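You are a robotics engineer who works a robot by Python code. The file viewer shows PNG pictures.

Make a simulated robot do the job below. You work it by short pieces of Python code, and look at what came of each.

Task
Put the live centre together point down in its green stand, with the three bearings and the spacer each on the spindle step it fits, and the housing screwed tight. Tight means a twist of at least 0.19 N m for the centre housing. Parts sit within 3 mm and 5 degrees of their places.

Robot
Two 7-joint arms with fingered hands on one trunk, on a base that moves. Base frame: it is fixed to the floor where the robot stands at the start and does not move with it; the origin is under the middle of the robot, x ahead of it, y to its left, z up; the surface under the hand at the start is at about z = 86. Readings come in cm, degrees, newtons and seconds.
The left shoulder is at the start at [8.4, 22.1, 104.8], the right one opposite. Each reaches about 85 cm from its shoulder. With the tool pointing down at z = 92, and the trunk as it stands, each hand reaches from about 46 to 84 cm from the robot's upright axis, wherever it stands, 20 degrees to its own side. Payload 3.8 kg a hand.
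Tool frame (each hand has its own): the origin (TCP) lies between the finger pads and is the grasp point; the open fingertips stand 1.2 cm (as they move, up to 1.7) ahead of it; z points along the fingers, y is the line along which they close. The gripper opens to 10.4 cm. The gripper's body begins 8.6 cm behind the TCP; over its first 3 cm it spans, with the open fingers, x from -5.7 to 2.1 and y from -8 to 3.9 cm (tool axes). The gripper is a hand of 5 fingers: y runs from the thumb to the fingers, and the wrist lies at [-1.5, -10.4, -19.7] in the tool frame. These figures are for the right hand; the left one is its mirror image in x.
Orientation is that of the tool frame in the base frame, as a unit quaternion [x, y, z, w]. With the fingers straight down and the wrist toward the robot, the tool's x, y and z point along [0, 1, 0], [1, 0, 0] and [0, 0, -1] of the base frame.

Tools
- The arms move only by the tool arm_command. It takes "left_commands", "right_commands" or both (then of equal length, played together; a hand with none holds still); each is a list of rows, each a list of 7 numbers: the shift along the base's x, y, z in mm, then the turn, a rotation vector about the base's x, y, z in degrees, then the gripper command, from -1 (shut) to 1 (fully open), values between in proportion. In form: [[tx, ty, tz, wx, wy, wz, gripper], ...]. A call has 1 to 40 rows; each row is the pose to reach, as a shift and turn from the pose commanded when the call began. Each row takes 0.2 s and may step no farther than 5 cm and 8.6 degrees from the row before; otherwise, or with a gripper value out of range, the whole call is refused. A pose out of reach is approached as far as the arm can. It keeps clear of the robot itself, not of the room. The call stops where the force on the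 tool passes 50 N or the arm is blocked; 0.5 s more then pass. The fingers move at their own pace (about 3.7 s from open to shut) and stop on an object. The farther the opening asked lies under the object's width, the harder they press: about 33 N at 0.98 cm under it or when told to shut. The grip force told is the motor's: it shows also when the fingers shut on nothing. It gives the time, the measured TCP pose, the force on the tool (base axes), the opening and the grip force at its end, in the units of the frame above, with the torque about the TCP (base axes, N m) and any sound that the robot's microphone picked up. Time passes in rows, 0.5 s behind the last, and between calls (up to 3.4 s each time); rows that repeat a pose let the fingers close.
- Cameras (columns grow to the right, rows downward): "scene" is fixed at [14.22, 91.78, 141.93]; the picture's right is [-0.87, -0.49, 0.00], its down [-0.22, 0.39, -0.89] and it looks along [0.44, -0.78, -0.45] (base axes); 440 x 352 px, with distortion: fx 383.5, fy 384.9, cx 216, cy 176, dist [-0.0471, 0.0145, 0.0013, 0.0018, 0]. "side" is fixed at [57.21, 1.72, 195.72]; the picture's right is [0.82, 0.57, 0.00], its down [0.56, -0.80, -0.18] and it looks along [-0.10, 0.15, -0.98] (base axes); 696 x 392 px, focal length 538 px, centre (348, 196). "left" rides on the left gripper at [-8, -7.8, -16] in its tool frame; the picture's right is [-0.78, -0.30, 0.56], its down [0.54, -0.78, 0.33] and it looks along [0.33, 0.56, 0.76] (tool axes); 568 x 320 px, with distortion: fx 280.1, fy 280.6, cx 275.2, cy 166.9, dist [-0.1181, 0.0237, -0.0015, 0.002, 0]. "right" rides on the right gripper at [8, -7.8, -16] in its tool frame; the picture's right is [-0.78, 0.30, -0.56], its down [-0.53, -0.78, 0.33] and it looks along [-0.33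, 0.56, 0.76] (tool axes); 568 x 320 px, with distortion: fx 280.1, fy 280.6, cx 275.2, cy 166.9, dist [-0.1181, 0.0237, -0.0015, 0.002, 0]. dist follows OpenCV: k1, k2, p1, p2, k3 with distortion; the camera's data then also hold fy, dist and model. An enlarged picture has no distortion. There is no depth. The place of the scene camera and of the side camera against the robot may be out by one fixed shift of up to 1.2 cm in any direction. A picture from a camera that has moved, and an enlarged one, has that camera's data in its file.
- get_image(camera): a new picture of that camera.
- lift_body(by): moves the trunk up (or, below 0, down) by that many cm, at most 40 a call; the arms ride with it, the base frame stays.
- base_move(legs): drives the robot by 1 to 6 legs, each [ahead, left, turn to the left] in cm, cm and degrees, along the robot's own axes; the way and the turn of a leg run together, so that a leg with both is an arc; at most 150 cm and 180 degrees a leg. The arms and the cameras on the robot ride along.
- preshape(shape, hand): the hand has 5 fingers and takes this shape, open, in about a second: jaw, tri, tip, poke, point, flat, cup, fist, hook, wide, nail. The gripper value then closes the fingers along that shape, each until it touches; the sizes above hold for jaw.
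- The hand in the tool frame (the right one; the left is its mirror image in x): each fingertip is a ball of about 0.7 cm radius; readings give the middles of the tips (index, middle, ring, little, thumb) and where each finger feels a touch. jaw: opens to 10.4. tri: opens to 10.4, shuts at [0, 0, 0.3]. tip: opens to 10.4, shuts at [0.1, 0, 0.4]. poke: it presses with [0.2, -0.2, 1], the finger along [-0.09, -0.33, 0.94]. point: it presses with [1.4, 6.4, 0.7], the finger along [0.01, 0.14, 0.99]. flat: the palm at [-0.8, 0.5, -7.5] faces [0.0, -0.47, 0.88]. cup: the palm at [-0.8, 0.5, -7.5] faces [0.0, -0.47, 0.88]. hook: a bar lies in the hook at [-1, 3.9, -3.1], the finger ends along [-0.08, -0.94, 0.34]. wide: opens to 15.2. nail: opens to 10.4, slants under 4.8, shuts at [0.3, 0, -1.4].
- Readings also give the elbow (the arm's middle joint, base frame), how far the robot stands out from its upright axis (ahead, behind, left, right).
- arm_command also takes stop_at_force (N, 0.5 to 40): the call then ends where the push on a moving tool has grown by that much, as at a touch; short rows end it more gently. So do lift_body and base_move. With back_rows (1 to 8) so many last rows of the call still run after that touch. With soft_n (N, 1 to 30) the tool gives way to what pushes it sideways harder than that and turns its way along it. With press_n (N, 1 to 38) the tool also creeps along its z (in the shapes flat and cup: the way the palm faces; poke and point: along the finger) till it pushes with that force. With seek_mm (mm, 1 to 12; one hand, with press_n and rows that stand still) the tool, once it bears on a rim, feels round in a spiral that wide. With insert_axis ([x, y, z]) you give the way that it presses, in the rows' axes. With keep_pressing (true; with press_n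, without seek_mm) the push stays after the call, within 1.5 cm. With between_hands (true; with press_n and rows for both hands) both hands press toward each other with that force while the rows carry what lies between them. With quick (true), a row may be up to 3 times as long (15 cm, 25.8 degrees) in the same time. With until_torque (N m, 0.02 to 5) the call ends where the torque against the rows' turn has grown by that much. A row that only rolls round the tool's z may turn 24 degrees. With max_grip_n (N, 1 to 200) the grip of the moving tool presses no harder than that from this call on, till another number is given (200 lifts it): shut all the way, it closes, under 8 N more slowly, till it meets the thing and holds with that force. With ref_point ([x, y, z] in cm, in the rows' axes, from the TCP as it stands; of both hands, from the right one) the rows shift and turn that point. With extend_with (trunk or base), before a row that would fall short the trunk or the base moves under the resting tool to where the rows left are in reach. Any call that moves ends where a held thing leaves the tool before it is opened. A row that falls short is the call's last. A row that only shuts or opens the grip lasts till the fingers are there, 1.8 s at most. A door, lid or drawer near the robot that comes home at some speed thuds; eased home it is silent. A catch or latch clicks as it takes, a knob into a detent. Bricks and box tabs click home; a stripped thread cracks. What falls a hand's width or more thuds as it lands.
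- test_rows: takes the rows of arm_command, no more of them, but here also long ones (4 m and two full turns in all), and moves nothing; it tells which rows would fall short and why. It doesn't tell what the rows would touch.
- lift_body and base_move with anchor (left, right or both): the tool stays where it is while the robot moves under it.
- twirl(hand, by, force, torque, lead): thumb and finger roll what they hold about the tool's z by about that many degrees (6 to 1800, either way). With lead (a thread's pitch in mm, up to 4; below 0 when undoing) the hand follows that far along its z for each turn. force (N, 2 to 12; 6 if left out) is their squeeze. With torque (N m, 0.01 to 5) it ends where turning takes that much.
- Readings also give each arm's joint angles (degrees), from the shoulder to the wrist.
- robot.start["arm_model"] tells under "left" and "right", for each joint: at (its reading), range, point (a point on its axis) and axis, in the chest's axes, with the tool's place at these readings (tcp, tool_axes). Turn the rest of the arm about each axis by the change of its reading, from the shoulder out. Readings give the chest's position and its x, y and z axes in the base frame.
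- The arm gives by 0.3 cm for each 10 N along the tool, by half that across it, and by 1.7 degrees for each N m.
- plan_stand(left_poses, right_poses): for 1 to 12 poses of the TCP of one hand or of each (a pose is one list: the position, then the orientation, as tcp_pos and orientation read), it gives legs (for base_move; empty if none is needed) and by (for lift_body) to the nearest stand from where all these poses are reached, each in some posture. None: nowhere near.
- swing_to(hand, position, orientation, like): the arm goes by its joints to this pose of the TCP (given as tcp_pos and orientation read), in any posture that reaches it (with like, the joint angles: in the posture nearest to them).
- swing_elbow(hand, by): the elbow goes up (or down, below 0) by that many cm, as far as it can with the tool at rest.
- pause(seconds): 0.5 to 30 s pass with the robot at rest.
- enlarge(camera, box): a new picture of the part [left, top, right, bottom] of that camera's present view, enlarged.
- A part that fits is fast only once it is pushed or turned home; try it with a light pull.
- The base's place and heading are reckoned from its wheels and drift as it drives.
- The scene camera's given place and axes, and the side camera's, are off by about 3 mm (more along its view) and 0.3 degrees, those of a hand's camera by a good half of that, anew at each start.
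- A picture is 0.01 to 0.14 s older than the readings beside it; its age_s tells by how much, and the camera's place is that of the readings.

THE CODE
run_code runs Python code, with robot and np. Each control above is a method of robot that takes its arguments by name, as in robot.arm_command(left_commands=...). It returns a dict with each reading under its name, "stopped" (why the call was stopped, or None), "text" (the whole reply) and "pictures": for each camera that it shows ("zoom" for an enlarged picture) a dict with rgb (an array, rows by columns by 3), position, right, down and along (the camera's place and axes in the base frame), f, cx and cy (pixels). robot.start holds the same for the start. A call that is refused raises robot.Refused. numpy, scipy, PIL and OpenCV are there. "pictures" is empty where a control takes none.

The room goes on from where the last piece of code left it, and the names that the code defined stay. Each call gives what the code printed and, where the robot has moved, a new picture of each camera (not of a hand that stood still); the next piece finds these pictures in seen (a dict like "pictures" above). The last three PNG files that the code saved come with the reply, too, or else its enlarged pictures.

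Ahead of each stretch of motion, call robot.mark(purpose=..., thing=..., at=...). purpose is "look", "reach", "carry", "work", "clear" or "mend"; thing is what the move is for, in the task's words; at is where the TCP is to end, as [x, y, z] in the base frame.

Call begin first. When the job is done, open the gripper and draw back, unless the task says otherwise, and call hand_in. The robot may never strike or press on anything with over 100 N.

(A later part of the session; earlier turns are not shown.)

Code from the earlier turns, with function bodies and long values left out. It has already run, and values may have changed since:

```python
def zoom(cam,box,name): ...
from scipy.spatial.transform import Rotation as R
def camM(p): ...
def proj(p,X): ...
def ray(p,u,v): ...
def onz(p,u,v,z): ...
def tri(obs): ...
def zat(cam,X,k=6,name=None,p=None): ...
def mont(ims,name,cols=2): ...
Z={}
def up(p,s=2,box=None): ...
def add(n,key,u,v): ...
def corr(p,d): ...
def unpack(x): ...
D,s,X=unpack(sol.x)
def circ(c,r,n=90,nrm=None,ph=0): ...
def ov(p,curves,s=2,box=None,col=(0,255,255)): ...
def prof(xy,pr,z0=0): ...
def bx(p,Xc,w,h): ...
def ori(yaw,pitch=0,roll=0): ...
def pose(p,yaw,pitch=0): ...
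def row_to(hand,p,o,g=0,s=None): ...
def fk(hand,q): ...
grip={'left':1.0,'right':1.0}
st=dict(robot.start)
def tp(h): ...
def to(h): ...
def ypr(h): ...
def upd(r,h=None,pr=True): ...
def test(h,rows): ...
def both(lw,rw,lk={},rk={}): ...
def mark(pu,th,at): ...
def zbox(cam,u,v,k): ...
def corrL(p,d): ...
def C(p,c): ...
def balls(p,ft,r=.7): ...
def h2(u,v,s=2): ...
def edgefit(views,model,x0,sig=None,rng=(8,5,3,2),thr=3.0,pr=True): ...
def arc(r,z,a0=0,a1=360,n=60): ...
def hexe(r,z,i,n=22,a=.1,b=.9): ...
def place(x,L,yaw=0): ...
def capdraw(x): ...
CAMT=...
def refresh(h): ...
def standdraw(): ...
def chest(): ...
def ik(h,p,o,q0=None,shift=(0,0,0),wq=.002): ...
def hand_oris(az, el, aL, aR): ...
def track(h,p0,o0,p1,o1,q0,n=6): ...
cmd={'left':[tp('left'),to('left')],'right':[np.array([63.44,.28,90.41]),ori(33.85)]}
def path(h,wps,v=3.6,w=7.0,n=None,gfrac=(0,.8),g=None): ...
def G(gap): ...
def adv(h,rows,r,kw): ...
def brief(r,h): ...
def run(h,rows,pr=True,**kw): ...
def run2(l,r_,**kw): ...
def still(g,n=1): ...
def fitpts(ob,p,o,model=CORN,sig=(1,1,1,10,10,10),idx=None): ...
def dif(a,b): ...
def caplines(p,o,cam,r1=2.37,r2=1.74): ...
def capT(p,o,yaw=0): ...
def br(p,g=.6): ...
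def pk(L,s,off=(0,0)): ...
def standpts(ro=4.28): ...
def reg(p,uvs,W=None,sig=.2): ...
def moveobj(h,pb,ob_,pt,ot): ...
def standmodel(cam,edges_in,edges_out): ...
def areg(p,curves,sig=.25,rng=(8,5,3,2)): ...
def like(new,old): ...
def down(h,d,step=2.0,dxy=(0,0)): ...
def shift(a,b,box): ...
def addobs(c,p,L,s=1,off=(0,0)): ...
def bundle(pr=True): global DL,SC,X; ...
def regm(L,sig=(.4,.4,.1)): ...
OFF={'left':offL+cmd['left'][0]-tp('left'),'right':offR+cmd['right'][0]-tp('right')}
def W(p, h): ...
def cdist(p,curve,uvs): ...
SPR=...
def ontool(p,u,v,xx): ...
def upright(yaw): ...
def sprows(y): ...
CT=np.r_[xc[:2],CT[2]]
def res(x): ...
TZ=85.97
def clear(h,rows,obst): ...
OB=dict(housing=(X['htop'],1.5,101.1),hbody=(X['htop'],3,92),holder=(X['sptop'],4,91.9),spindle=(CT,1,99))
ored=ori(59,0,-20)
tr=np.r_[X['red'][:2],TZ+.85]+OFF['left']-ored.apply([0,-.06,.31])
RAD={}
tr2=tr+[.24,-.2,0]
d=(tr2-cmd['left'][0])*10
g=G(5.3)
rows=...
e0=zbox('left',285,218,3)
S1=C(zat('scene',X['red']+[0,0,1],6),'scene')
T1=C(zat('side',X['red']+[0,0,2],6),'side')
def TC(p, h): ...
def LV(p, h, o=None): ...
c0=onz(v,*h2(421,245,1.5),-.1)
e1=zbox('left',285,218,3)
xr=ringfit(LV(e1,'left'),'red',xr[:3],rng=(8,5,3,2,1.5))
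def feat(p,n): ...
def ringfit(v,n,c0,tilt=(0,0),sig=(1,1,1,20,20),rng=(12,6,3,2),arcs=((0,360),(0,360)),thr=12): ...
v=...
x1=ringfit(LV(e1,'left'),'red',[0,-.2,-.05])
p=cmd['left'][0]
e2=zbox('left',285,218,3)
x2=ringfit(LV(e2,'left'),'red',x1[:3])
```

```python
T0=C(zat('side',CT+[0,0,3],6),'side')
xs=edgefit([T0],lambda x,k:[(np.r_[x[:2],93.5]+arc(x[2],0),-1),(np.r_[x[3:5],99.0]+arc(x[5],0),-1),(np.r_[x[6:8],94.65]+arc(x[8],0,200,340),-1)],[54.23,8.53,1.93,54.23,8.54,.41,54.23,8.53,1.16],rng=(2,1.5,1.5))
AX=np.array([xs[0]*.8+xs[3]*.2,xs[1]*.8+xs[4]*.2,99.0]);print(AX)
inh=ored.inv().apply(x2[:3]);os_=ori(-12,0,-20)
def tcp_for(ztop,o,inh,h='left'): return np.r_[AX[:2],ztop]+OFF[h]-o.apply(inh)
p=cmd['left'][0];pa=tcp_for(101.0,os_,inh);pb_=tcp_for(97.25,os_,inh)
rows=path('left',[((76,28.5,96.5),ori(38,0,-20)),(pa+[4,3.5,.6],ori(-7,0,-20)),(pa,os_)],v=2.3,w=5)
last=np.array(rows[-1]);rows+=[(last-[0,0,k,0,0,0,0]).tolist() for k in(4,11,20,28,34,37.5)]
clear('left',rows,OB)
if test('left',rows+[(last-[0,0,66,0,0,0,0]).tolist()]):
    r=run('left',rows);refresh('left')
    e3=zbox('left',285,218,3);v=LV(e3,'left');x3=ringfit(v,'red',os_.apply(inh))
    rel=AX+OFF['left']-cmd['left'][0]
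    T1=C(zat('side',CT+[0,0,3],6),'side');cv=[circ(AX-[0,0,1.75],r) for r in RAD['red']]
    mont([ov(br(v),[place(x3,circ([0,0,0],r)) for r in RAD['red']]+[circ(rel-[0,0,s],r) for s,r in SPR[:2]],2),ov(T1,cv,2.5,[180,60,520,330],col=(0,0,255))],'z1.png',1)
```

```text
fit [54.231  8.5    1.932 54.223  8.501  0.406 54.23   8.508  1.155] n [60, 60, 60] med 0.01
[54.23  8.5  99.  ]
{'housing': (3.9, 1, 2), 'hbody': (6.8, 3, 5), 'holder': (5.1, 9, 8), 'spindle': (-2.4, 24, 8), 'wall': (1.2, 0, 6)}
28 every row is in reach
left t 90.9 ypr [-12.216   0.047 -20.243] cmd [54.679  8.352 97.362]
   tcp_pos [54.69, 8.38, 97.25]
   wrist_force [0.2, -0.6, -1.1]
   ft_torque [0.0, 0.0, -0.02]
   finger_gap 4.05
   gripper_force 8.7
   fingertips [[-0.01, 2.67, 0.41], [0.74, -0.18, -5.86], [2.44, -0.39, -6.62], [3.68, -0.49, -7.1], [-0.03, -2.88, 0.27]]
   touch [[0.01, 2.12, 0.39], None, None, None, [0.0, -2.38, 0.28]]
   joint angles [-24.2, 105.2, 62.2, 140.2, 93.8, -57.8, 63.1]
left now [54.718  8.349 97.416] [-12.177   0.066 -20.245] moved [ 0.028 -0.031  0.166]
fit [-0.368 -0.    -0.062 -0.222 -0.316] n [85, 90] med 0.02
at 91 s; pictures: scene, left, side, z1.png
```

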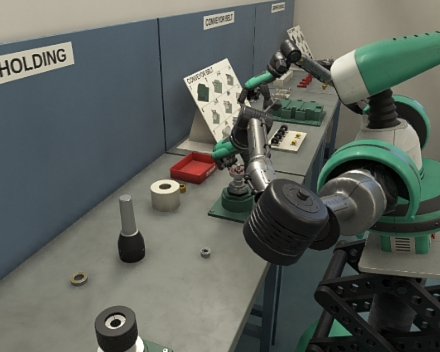

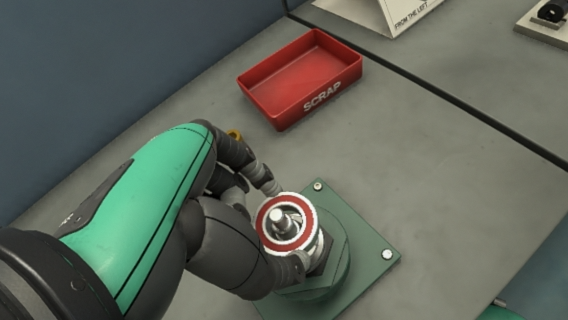

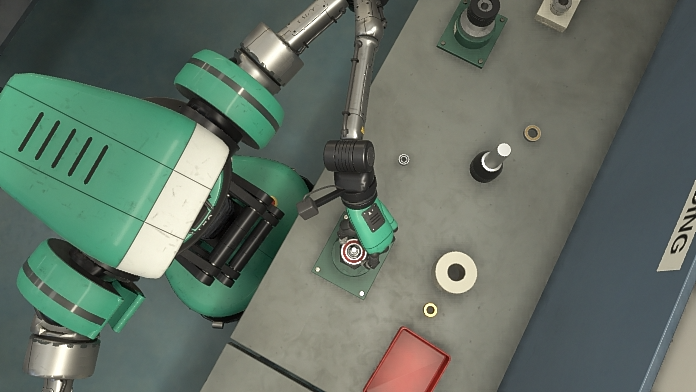

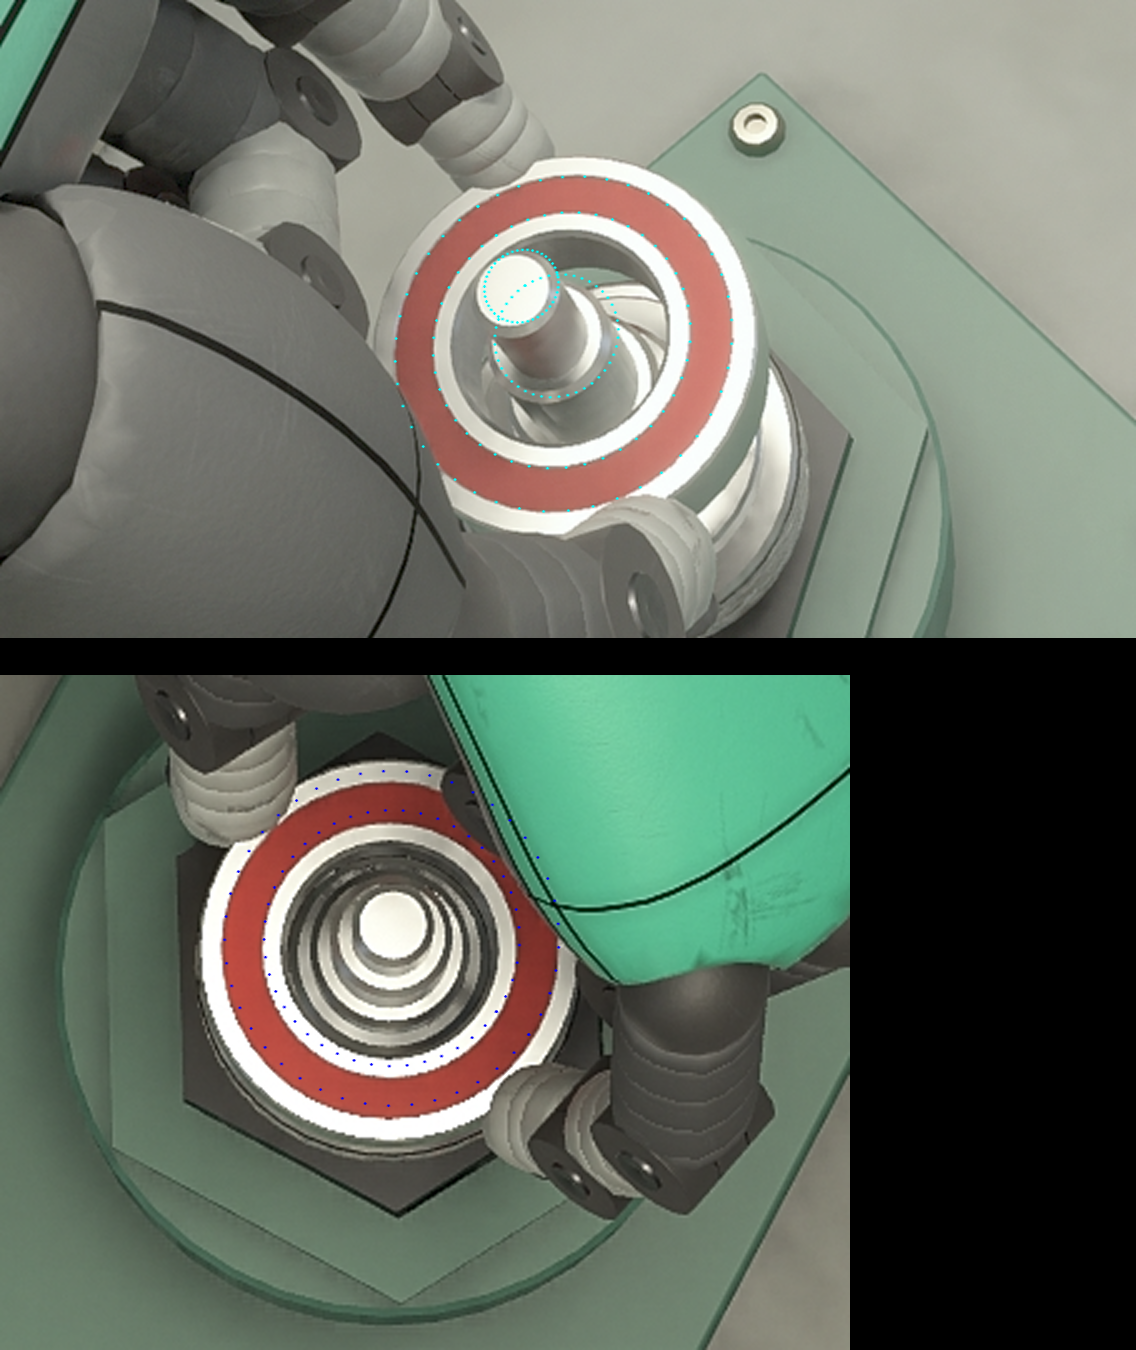

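```python
def sidefit(n,z,T=None,c=None):
    T=T or C(zat('side',CT+[0,0,3],6),'side')
    x=ringfit(T,n,np.r_[AX[:2] if c is None else c,z],sig=(1,1,.003,.01,.01),rng=(7,4,2))
    s=edgefit([T],lambda x,k:[(np.r_[x[:2],99.0]+arc(.406,0),-1)],AX[:2],rng=(2.5,1.5),pr=False)
    print('ring-axis',x[:2]-AX[:2],'spindle top-axis',s-AX[:2]);return x[:2]-AX[:2],T
e,T1=sidefit('red',97.25,T1)
p=cmd['left'][0];q=p-np.r_[e,1.2]
r=run('left',path('left',[(p-np.r_[e,.5],None),(q,None)],n=4))
e,T1=sidefit('red',96.05)
e4=zbox('left',285,218,3);x4=ringfit(LV(e4,'left'),'red',x3[:3])
S1=C(zat('scene',CT+[0,0,3],6),'scene')
mont([up(br(e4),1.5),up(T1,2,[180,60,520,330]),ov(br(S1),[circ(AX-[0,0,2.95],2.35),circ(AX-[0,0,4.1],2.35)],3,[110,70,330,270])],'z1.png',2)
```

```text
fit [54.293  8.361 97.25  -0.    -0.   ] n [74, 90] med 0.0
ring-axis [ 0.064 -0.139] spindle top-axis [-0.007  0.002]
left t 92.3 ypr [-12.216   0.047 -20.243] cmd [54.615  8.491 96.162]
   tcp_pos [54.67, 8.45, 95.98]
   wrist_force [0.1, 0.7, -0.2]
   ft_torque [-0.05, 0.04, 0.0]
   finger_gap 4.05
   gripper_force 9.0
   fingertips [[-0.01, 2.67, 0.41], [0.74, -0.18, -5.86], [2.44, -0.39, -6.62], [3.68, -0.49, -7.1], [-0.03, -2.88, 0.27]]
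   touch [[-0.03, 2.21, 0.48], None, None, None, [0.0, -2.38, 0.37]]
   joint angles [-29.1, 103.7, 64.8, 141.3, 90.9, -57.8, 63.5]
fit [54.219  8.515 96.05  -0.    -0.   ] n [74, 90] med 0.02
ring-axis [-0.01   0.015] spindle top-axis [-0.007  0.001]
fit [-0.368  0.    -0.062 -0.2   -0.399] n [78, 78] med 0.01
at 92 s; pictures: scene, left, side, z1.png
```

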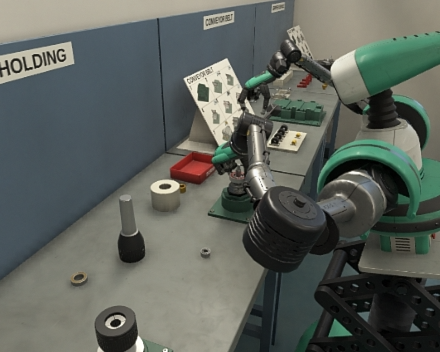

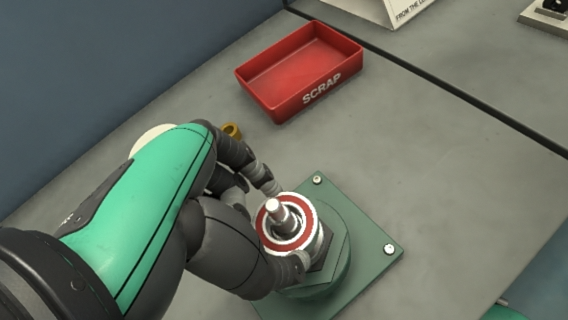

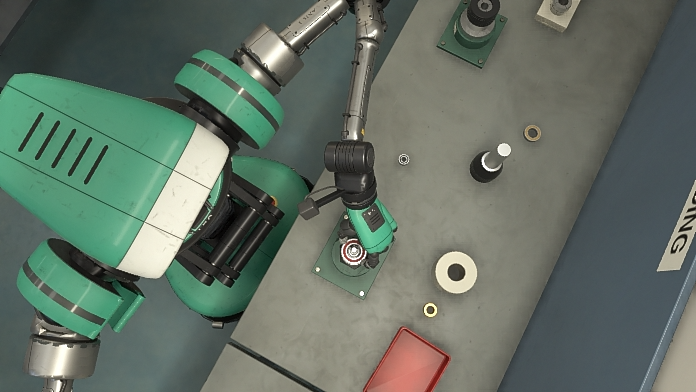

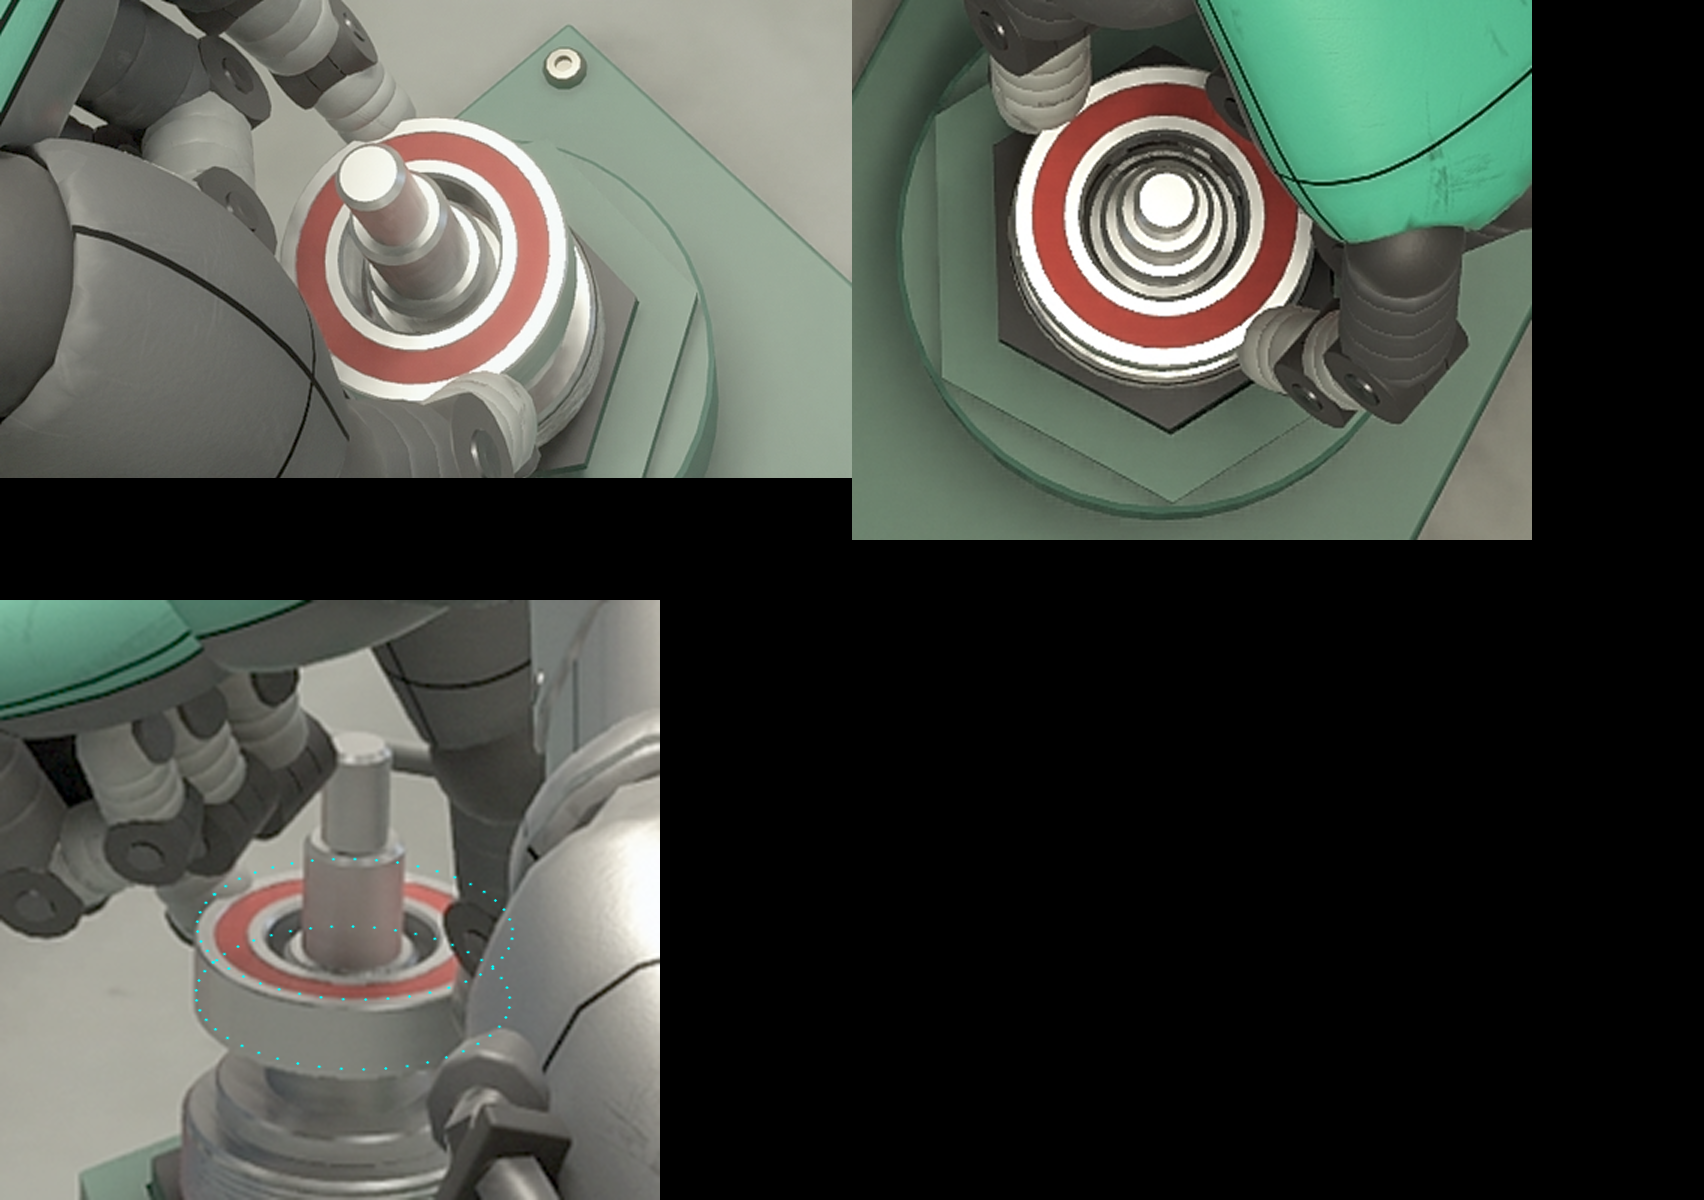

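```python
mark('work','large (red) bearing',cmd['left'][0]-[0,0,1.4])
r=run('left',down('left',15.5,2.0),stop_at_force=3.5)
e,T1=sidefit('red',94.65)
e4=zbox('left',285,218,3);x4=ringfit(LV(e4,'left'),'red',x3[:3])
S1=C(zat('scene',CT+[0,0,3],6),'scene')
mont([up(br(e4),1.5),up(T1,2,[180,60,520,330]),ov(br(S1),[circ(AX-[0,0,4.35],2.35),circ(AX-[0,0,5.5],2.35)],3,[110,70,330,270])],'z1.png',2)
```

```text
left t 94.6 ypr [-12.216   0.047 -20.243] cmd [54.59  8.5  94.81]
   tcp_pos [54.59, 8.5, 94.81]
   wrist_force [-0.1, -0.7, -0.4]
   ft_torque [0.04, -0.02, -0.01]
   finger_gap 4.06
   gripper_force 9.0
   fingertips [[-0.01, 2.67, 0.41], [0.74, -0.18, -5.86], [2.44, -0.39, -6.62], [3.68, -0.49, -7.1], [-0.03, -2.88, 0.27]]
   touch [[-0.02, 2.18, 0.36], None, None, None, [-0.08, -2.43, 0.33]]
   joint angles [-29.9, 103.3, 63.1, 142.1, 88.3, -56.5, 64.1]
  >> stopped in row 8 (left hand): the force on the tool changed by as much as was asked; the commanded pose now lies on the row's line, as far along as the tool got
fit [54.248  8.529 94.65   0.    -0.   ] n [74, 90] med 0.01
ring-axis [0.018 0.029] spindle top-axis [-0.007  0.001]
fit [-0.369 -0.007 -0.048 -0.303 -0.213] n [74, 72] med 0.01
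at 95 s; pictures: scene, left, side, z1.png
```

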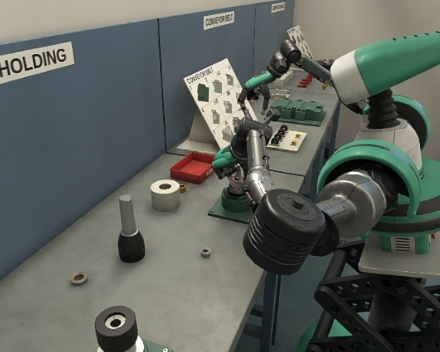

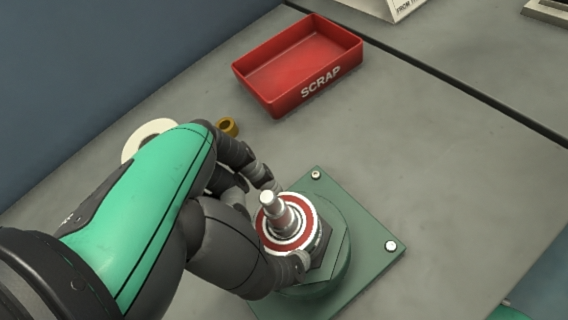

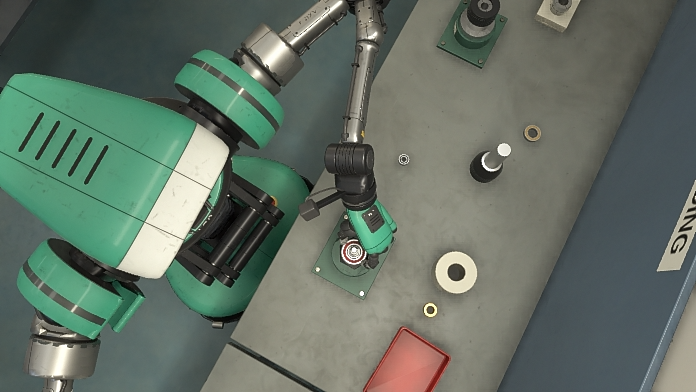

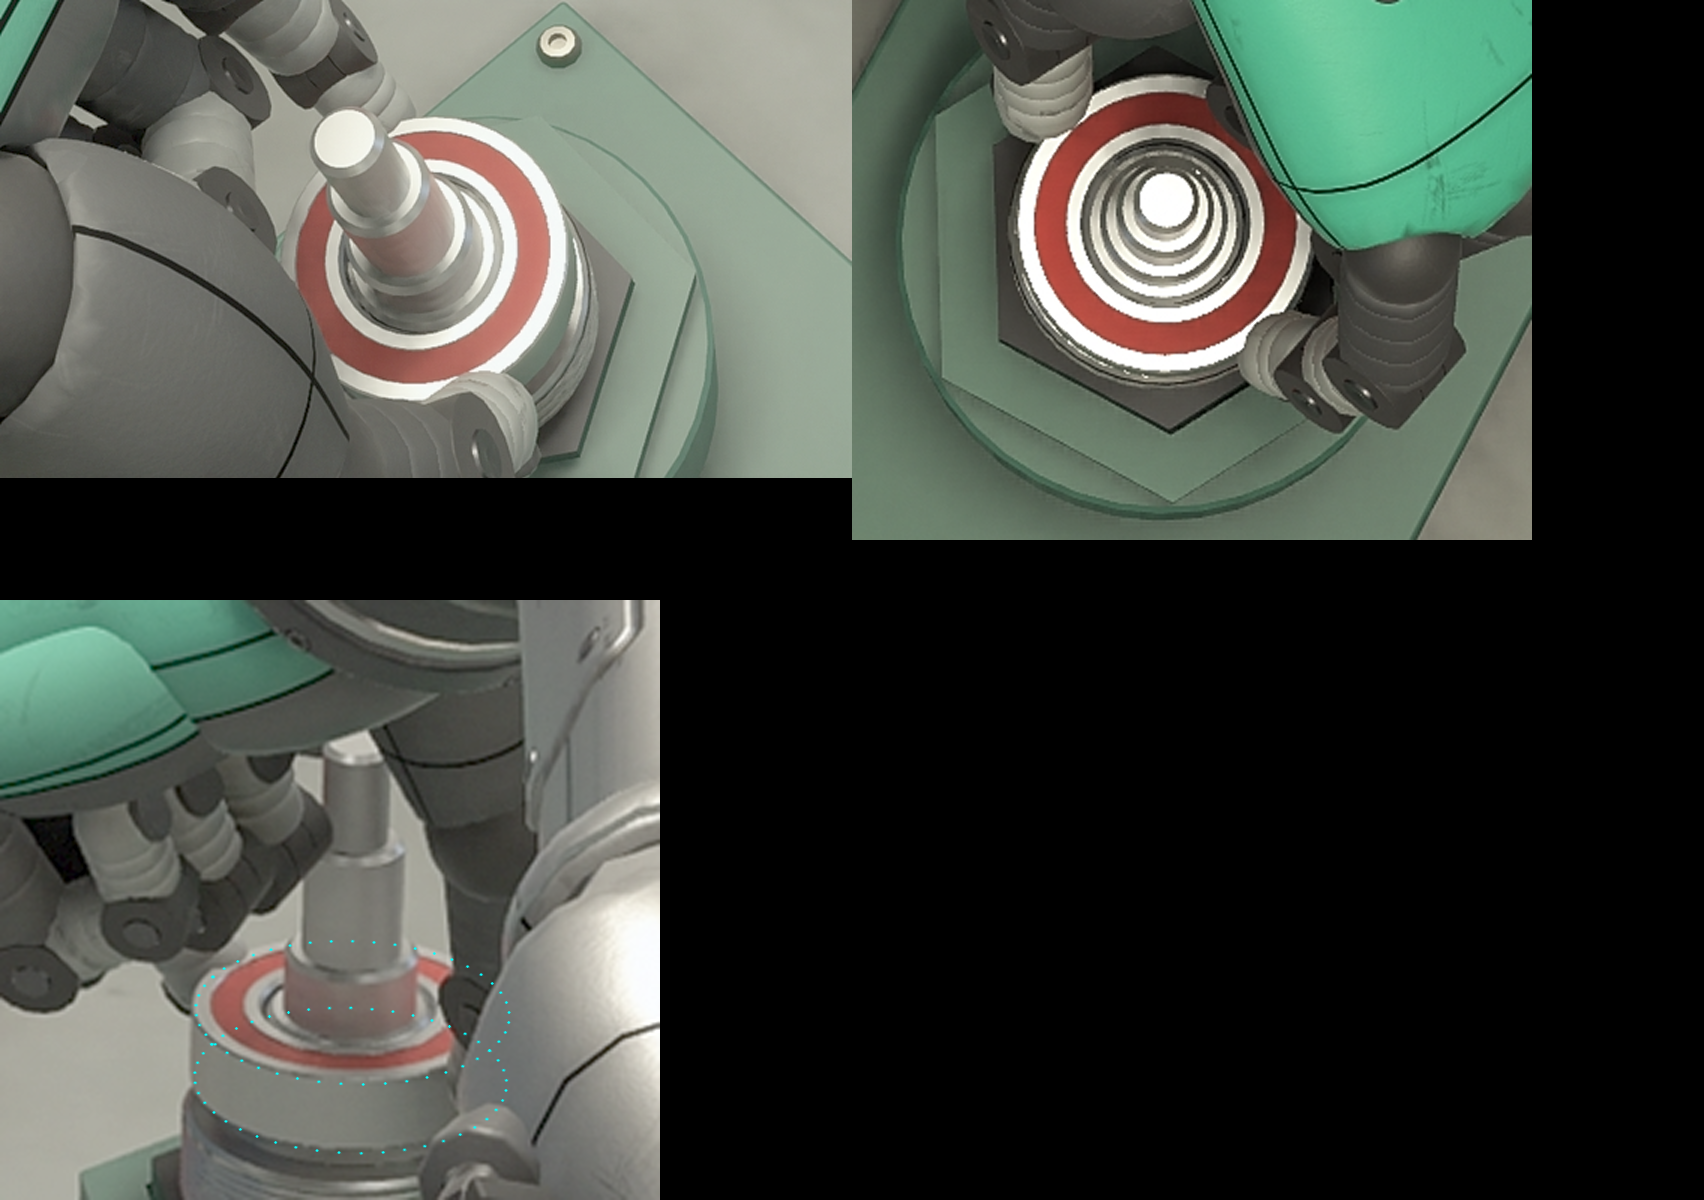

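```python
print('seat offset',cmd['left'][0]+x4[:3]-[54.248,8.529,94.72])
OFF['left']=np.array([0.0,-.02,.04])
oy=ori(8,0,-12);ty=np.r_[X['yel'][:2],TZ+.95]+[.2,-.15,.1]-oy.apply([0,-.1,.33])
p=cmd['left'][0];OB['chuck']=(np.array([47.5,61.5,0]),3.5,100)
mark('clear','large (red) bearing',p+[0,1.5,6.5])
r=run('left',[[0,1,0,0,0,0,G(5.5)]]*3,pr=False)
p=cmd['left'][0]
rows=path('left',[(p+[.4,2.5,5.2],None),((61,26,106.5),ori(-4,0,-16)),((68.5,46.5,104.5),ori(5,0,-13)),(ty+[0,0,8],oy),(ty+[0,0,2.8],oy)],g=G(4.4),gfrac=(.3,.8),v=4)
clear('left',rows[3:],OB)
if test('left',rows+[(np.array(rows[-1])-[0,0,31,0,0,0,0]).tolist()]) and st['left_finger_gap']>5.1:
    mark('reach','middle (yellow) bearing',ty)
    r=run('left',rows)
    f0=zbox('left',300,226,4);v=LV(f0,'left');c=X['yel']+[.2,-.15,.1]-cmd['left'][0]
    xy_=ringfit(v,'yel',c,sig=(1,1,1,.02,.02),rng=(20,10,5,2));print(xy_[:3]+cmd['left'][0]-X['yel'])
    mont([ov(br(v),[place(xy_,circ([0,0,0],r)) for r in RAD['yel']],1.5),up(br(zat('scene',CT+[0,0,3],6)),2,[110,70,330,300])],'z1.png')
```

```text
seat offset [-0.027 -0.036  0.042]
{'housing': (2.1, 7, 8), 'hbody': (7.0, 14, 7), 'holder': (13.3, 0, 6), 'spindle': (4.8, 0, 8), 'chuck': (8.6, 14, 0), 'wall': (10.0, 14, 6)}
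19 every row is in reach
left t 100.6 ypr [  7.91   -0.004 -11.721] cmd [70.567 51.084 90.143]
   tcp_pos [70.63, 51.11, 90.14]
   wrist_force [-0.8, -0.3, -0.6]
   ft_torque [-0.01, 0.01, -0.03]
   finger_gap 4.36
   gripper_force 0.1
   fingertips [[-0.03, 2.84, 0.38], [0.91, -0.43, -4.76], [2.45, -0.68, -5.62], [3.6, -0.89, -6.08], [0.02, -2.98, 0.3]]
   joint angles [-37.2, 97.1, 55.3, 76.2, 104.8, -56.4, 1.0]
fit [-0.173 -0.083 -3.167 -0.001 -0.   ] n [85, 90] med 0.24
[ 0.117 -0.151  0.017]
at 101 s; pictures: scene, left, side, z1.png
```

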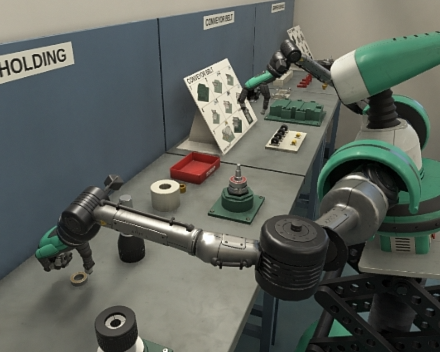

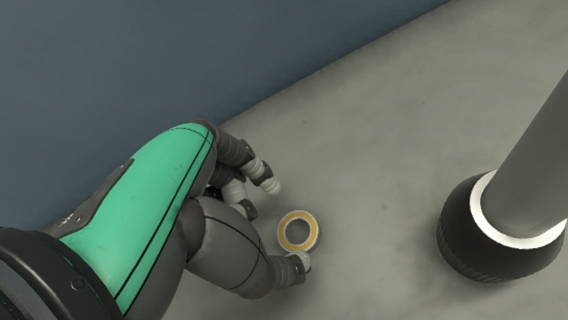

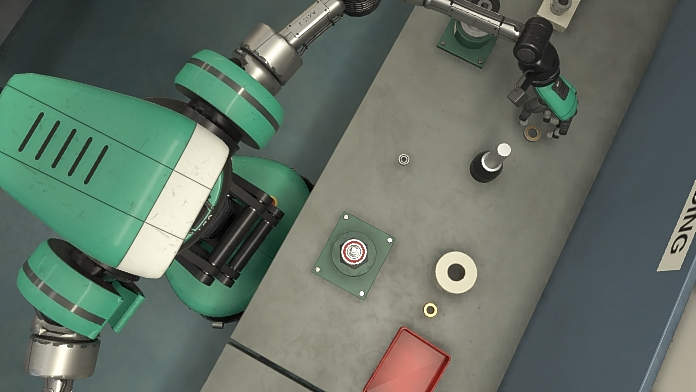

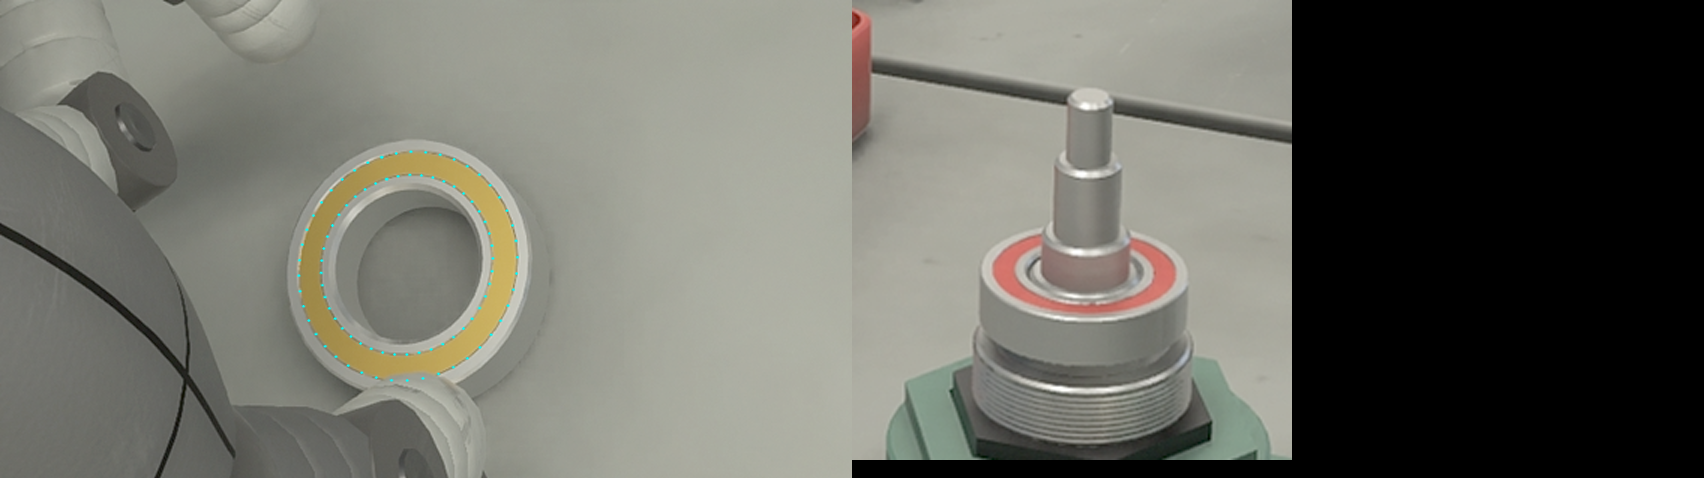

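```python
d=(xy_[:3]-oy.apply([0,-.33,.34]))*10;g=G(4.05)
rows=[[d[0]*a,d[1]*a,z,0,0,0,g] for a,z in[(.3,-5),(.7,-13),(1,-20),(1,-25),(1,-28),(1,-29.5),(1,-30.4)]]
r=run('left',rows,stop_at_force=5)
f1=zbox('left',285,218,4);x0=ringfit(LV(f1,'left'),'yel',oy.apply([0,-.33,.34])+[0,0,.15])
```

```text
left t 102.4 ypr [  7.91   -0.004 -11.721] cmd [70.711 51.117 87.103]
   tcp_pos [70.71, 51.3, 87.37]
   wrist_force [0.3, -0.1, 2.5]
   ft_torque [0.02, 0.07, -0.06]
   finger_gap 4.03
   gripper_force 0.0
   fingertips [[-0.02, 2.76, 0.44], [0.94, -0.34, -4.79], [2.49, -0.71, -5.49], [3.68, -0.83, -6.24], [-0.03, -2.85, 0.36]]
   touch [None, None, None, None, [0.7, -3.11, 1.07]]
   joint angles [-39.6, 97.0, 53.1, 76.4, 106.3, -52.0, -0.2]
fit [-0.252 -0.119 -0.273 -0.21  -0.095] n [90, 90] med 0.24
at 102 s; pictures: scene, left, side, 423_zoom.png
```

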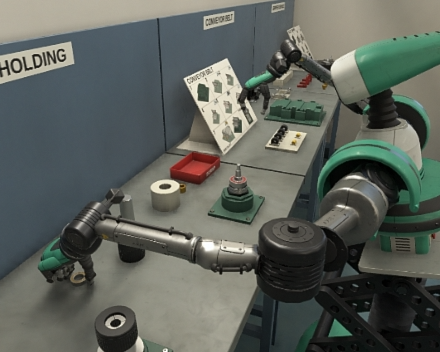

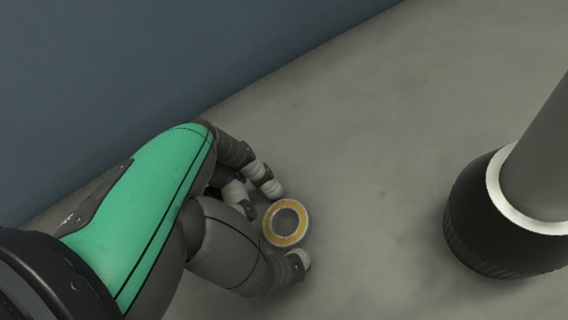

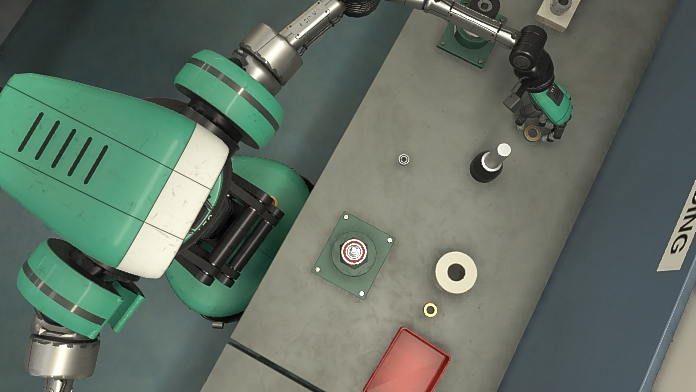

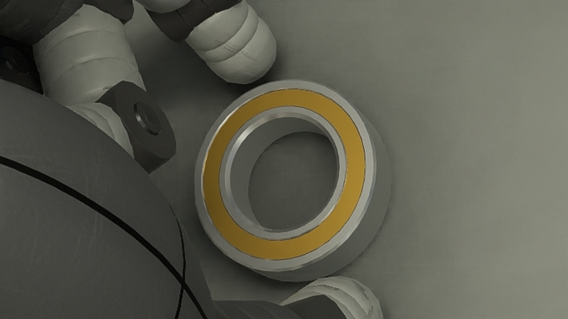

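```python
r=run('left',still(-1,6),max_grip_n=8)
f2=zbox('left',285,218,4);x1=ringfit(LV(f2,'left'),'yel',x0[:3],rng=(16,8,4,2))
if 2.6<st['left_finger_gap']<3.6 and np.hypot(*x1[3:])<4:
    p=cmd['left'][0];mark('carry','middle (yellow) bearing',AX-[0,0,3])
    r=run('left',path('left',[(p+[0,0,1.5],None)],n=4))
    f3=zbox('left',285,218,4);x2=ringfit(LV(f3,'left'),'yel',x1[:3],rng=(16,8,4,2))
else: f3=f2;x2=x1
mont([ov(br(LV(f3,'left')),[place(x2,circ([0,0,0],r)) for r in RAD['yel']],1.5),up(br(zat('scene',X['yel']+[0,0,1.5],6)),3,[60,60,380,290])],'z1.png',1)
```

```text
left t 104.7 ypr [  7.901   0.082 -11.795] cmd [70.711 51.117 87.103]
   tcp_pos [70.71, 51.28, 87.33]
   wrist_force [-1.1, -0.7, 2.4]
   mean force [-1.04, -0.25, 3.21]
   ft_torque [-0.01, 0.08, 0.0]
   finger_gap 3.0
   gripper_force 8.2
   fingertips [[0.01, 1.96, 0.43], [0.78, -0.22, -5.79], [2.49, -0.5, -6.54], [3.73, -0.61, -7.13], [0.03, -2.39, 0.41]]
   touch [[0.03, 1.5, 0.41], None, None, None, [0.09, -2.13, 0.51]]
   joint angles [-39.6, 97.1, 53.0, 76.3, 106.4, -52.1, -0.2]
fit [-0.411 -0.113 -0.222 -0.521  0.036] n [80, 90] med 0.25
left t 105.8 ypr [  7.91   -0.004 -11.721] cmd [70.711 51.117 88.603]
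   tcp_pos [70.72, 51.0, 88.66]
   wrist_force [0.2, -0.2, -0.6]
   ft_torque [0.02, 0.02, -0.01]
   finger_gap 3.0
   gripper_force 3.3
   fingertips [[0.01, 1.96, 0.43], [0.75, -0.32, -5.61], [2.51, -0.64, -6.23], [3.56, -0.76, -6.82], [0.03, -2.39, 0.41]]
   touch [[-0.03, 1.49, 0.42], None, None, None, [0.05, -1.84, 0.31]]
   joint angles [-38.1, 97.2, 53.6, 76.2, 105.8, -54.0, 0.3]
fit [-0.394 -0.115 -0.247 -0.585  0.4  ] n [87, 90] med 0.24
at 106 s; pictures: scene, left, side, z1.png
```

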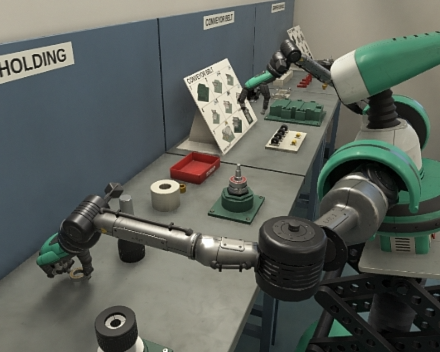

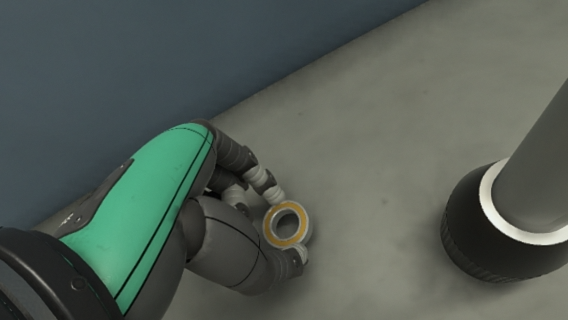

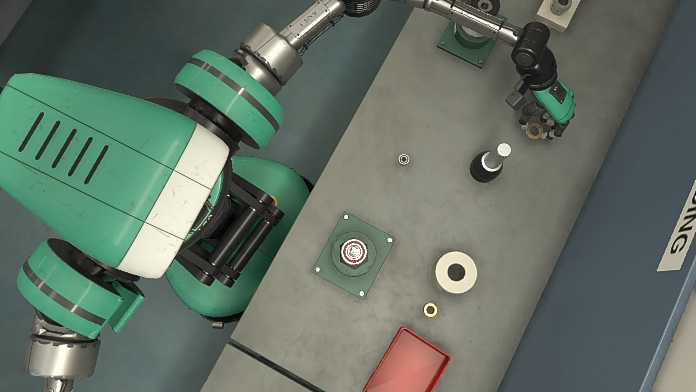

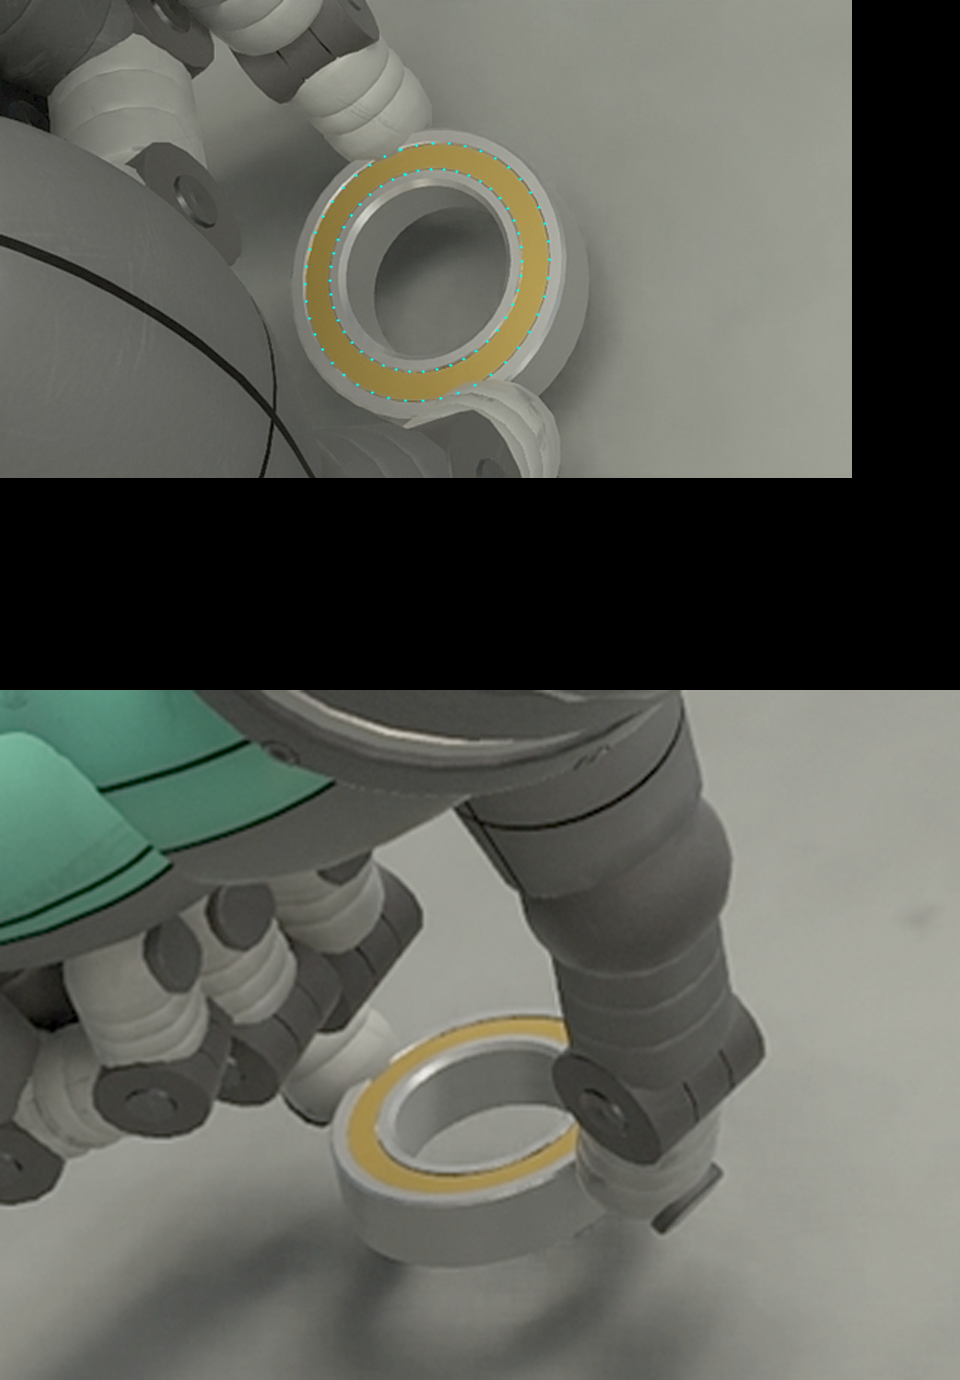

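```python
inh=oy.inv().apply(x2[:3]);os_=ori(-12,0,-12)
rows=path('left',[((62,47.5,89.3),ori(2,0,-12)),((57,36,89.8),ori(-8,0,-12)),((55.5,20.5,91.5),os_)],v=2.6)
clear('left',rows,OB)
if test('left',rows):
    r=run('left',rows)
    f4=zbox('left',285,218,4);x3=ringfit(LV(f4,'left'),'yel',os_.apply(inh),rng=(16,8,4,2));print(inh,os_.inv().apply(x3[:3]))
    if not r['stopped'] and np.linalg.norm(os_.inv().apply(x3[:3])-inh)<.08 and np.hypot(*x3[3:])<2.5 and st['left_gripper_force']>2.8:
        inh=os_.inv().apply(x3[:3]);os_=R.from_rotvec([-x3[3],-x3[4],0],degrees=True)*os_
        pa=tcp_for(100.7,os_,inh)
        rows=path('left',[(pa+[.3,6,-1.8],os_),(pa+[0,2,.3],os_),(pa,os_)],v=2.2)
        last=np.array(rows[-1]);rows+=[(last-[0,0,k,0,0,0,0]).tolist() for k in(4,10,16,19.5)]
        if test('left',rows+[(last-[0,0,52,0,0,0,0]).tolist()]):
            r=run('left',rows)
            e,T1=sidefit('yel',98.75)
            f4=zbox('left',285,218,4);x3=ringfit(LV(f4,'left'),'yel',os_.apply(inh),rng=(16,8,4,2))
            mont([up(br(f4),1.5),ov(T1,[circ(np.r_[AX[:2]+e,98.75],r) for r in RAD['yel']],2,[180,60,520,330])],'z1.png')
```

```text
{'housing': (1.2, 7, 6), 'hbody': (-0.3, 7, 6), 'holder': (7.8, 16, 6), 'spindle': (8.6, 16, 8), 'chuck': (5.1, 3, 0), 'wall': (10.8, 0, 6)}
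17 every row is in reach
left t 109.7 ypr [-11.969  -0.268 -11.888] cmd [55.5 20.5 91.5]
   tcp_pos [55.47, 20.52, 91.53]
   wrist_force [0.2, -0.2, 0.5]
   ft_torque [0.01, 0.02, 0.0]
   finger_gap 2.92
   gripper_force 3.1
   fingertips [[-0.04, 2.05, 0.37], [0.75, -0.32, -5.61], [2.57, -0.51, -6.22], [3.56, -0.76, -6.82], [0.03, -2.39, 0.41]]
   touch [[0.05, 1.57, 0.39], None, None, None, [0.05, -1.78, 0.32]]
   joint angles [-32.7, 82.4, 62.0, 139.9, 85.5, -65.8, 37.8]
fit [-0.384  0.036 -0.266 -0.62   0.199] n [87, 90] med 0.26
[-0.006 -0.406  0.254] [ 0.012 -0.383  0.27 ]
15 every row is in reach
left t 112.8 ypr [-11.899  -0.087 -11.007] cmd [54.613  8.441 99.057]
   tcp_pos [54.72, 8.42, 99.11]
   wrist_force [-0.4, 0.3, -0.6]
   ft_torque [0.01, -0.02, 0.0]
   finger_gap 2.92
   gripper_force 3.7
   fingertips [[-0.04, 2.05, 0.37], [0.75, -0.32, -5.61], [2.57, -0.51, -6.22], [3.56, -0.76, -6.82], [0.03, -2.39, 0.41]]
   touch [[0.05, 1.62, 0.4], None, None, None, [0.05, -1.81, 0.27]]
   joint angles [-27.1, 111.4, 71.4, 138.7, 93.3, -67.1, 65.0]
fit [54.249  8.501 98.75   0.    -0.   ] n [54, 54] med 0.25
ring-axis [0.019 0.001] spindle top-axis [-0.006  0.004]
fit [-0.381  0.04  -0.27  -0.045 -0.046] n [87, 90] med 0.27
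at 113 s; pictures: scene, left, side, z1.png
```

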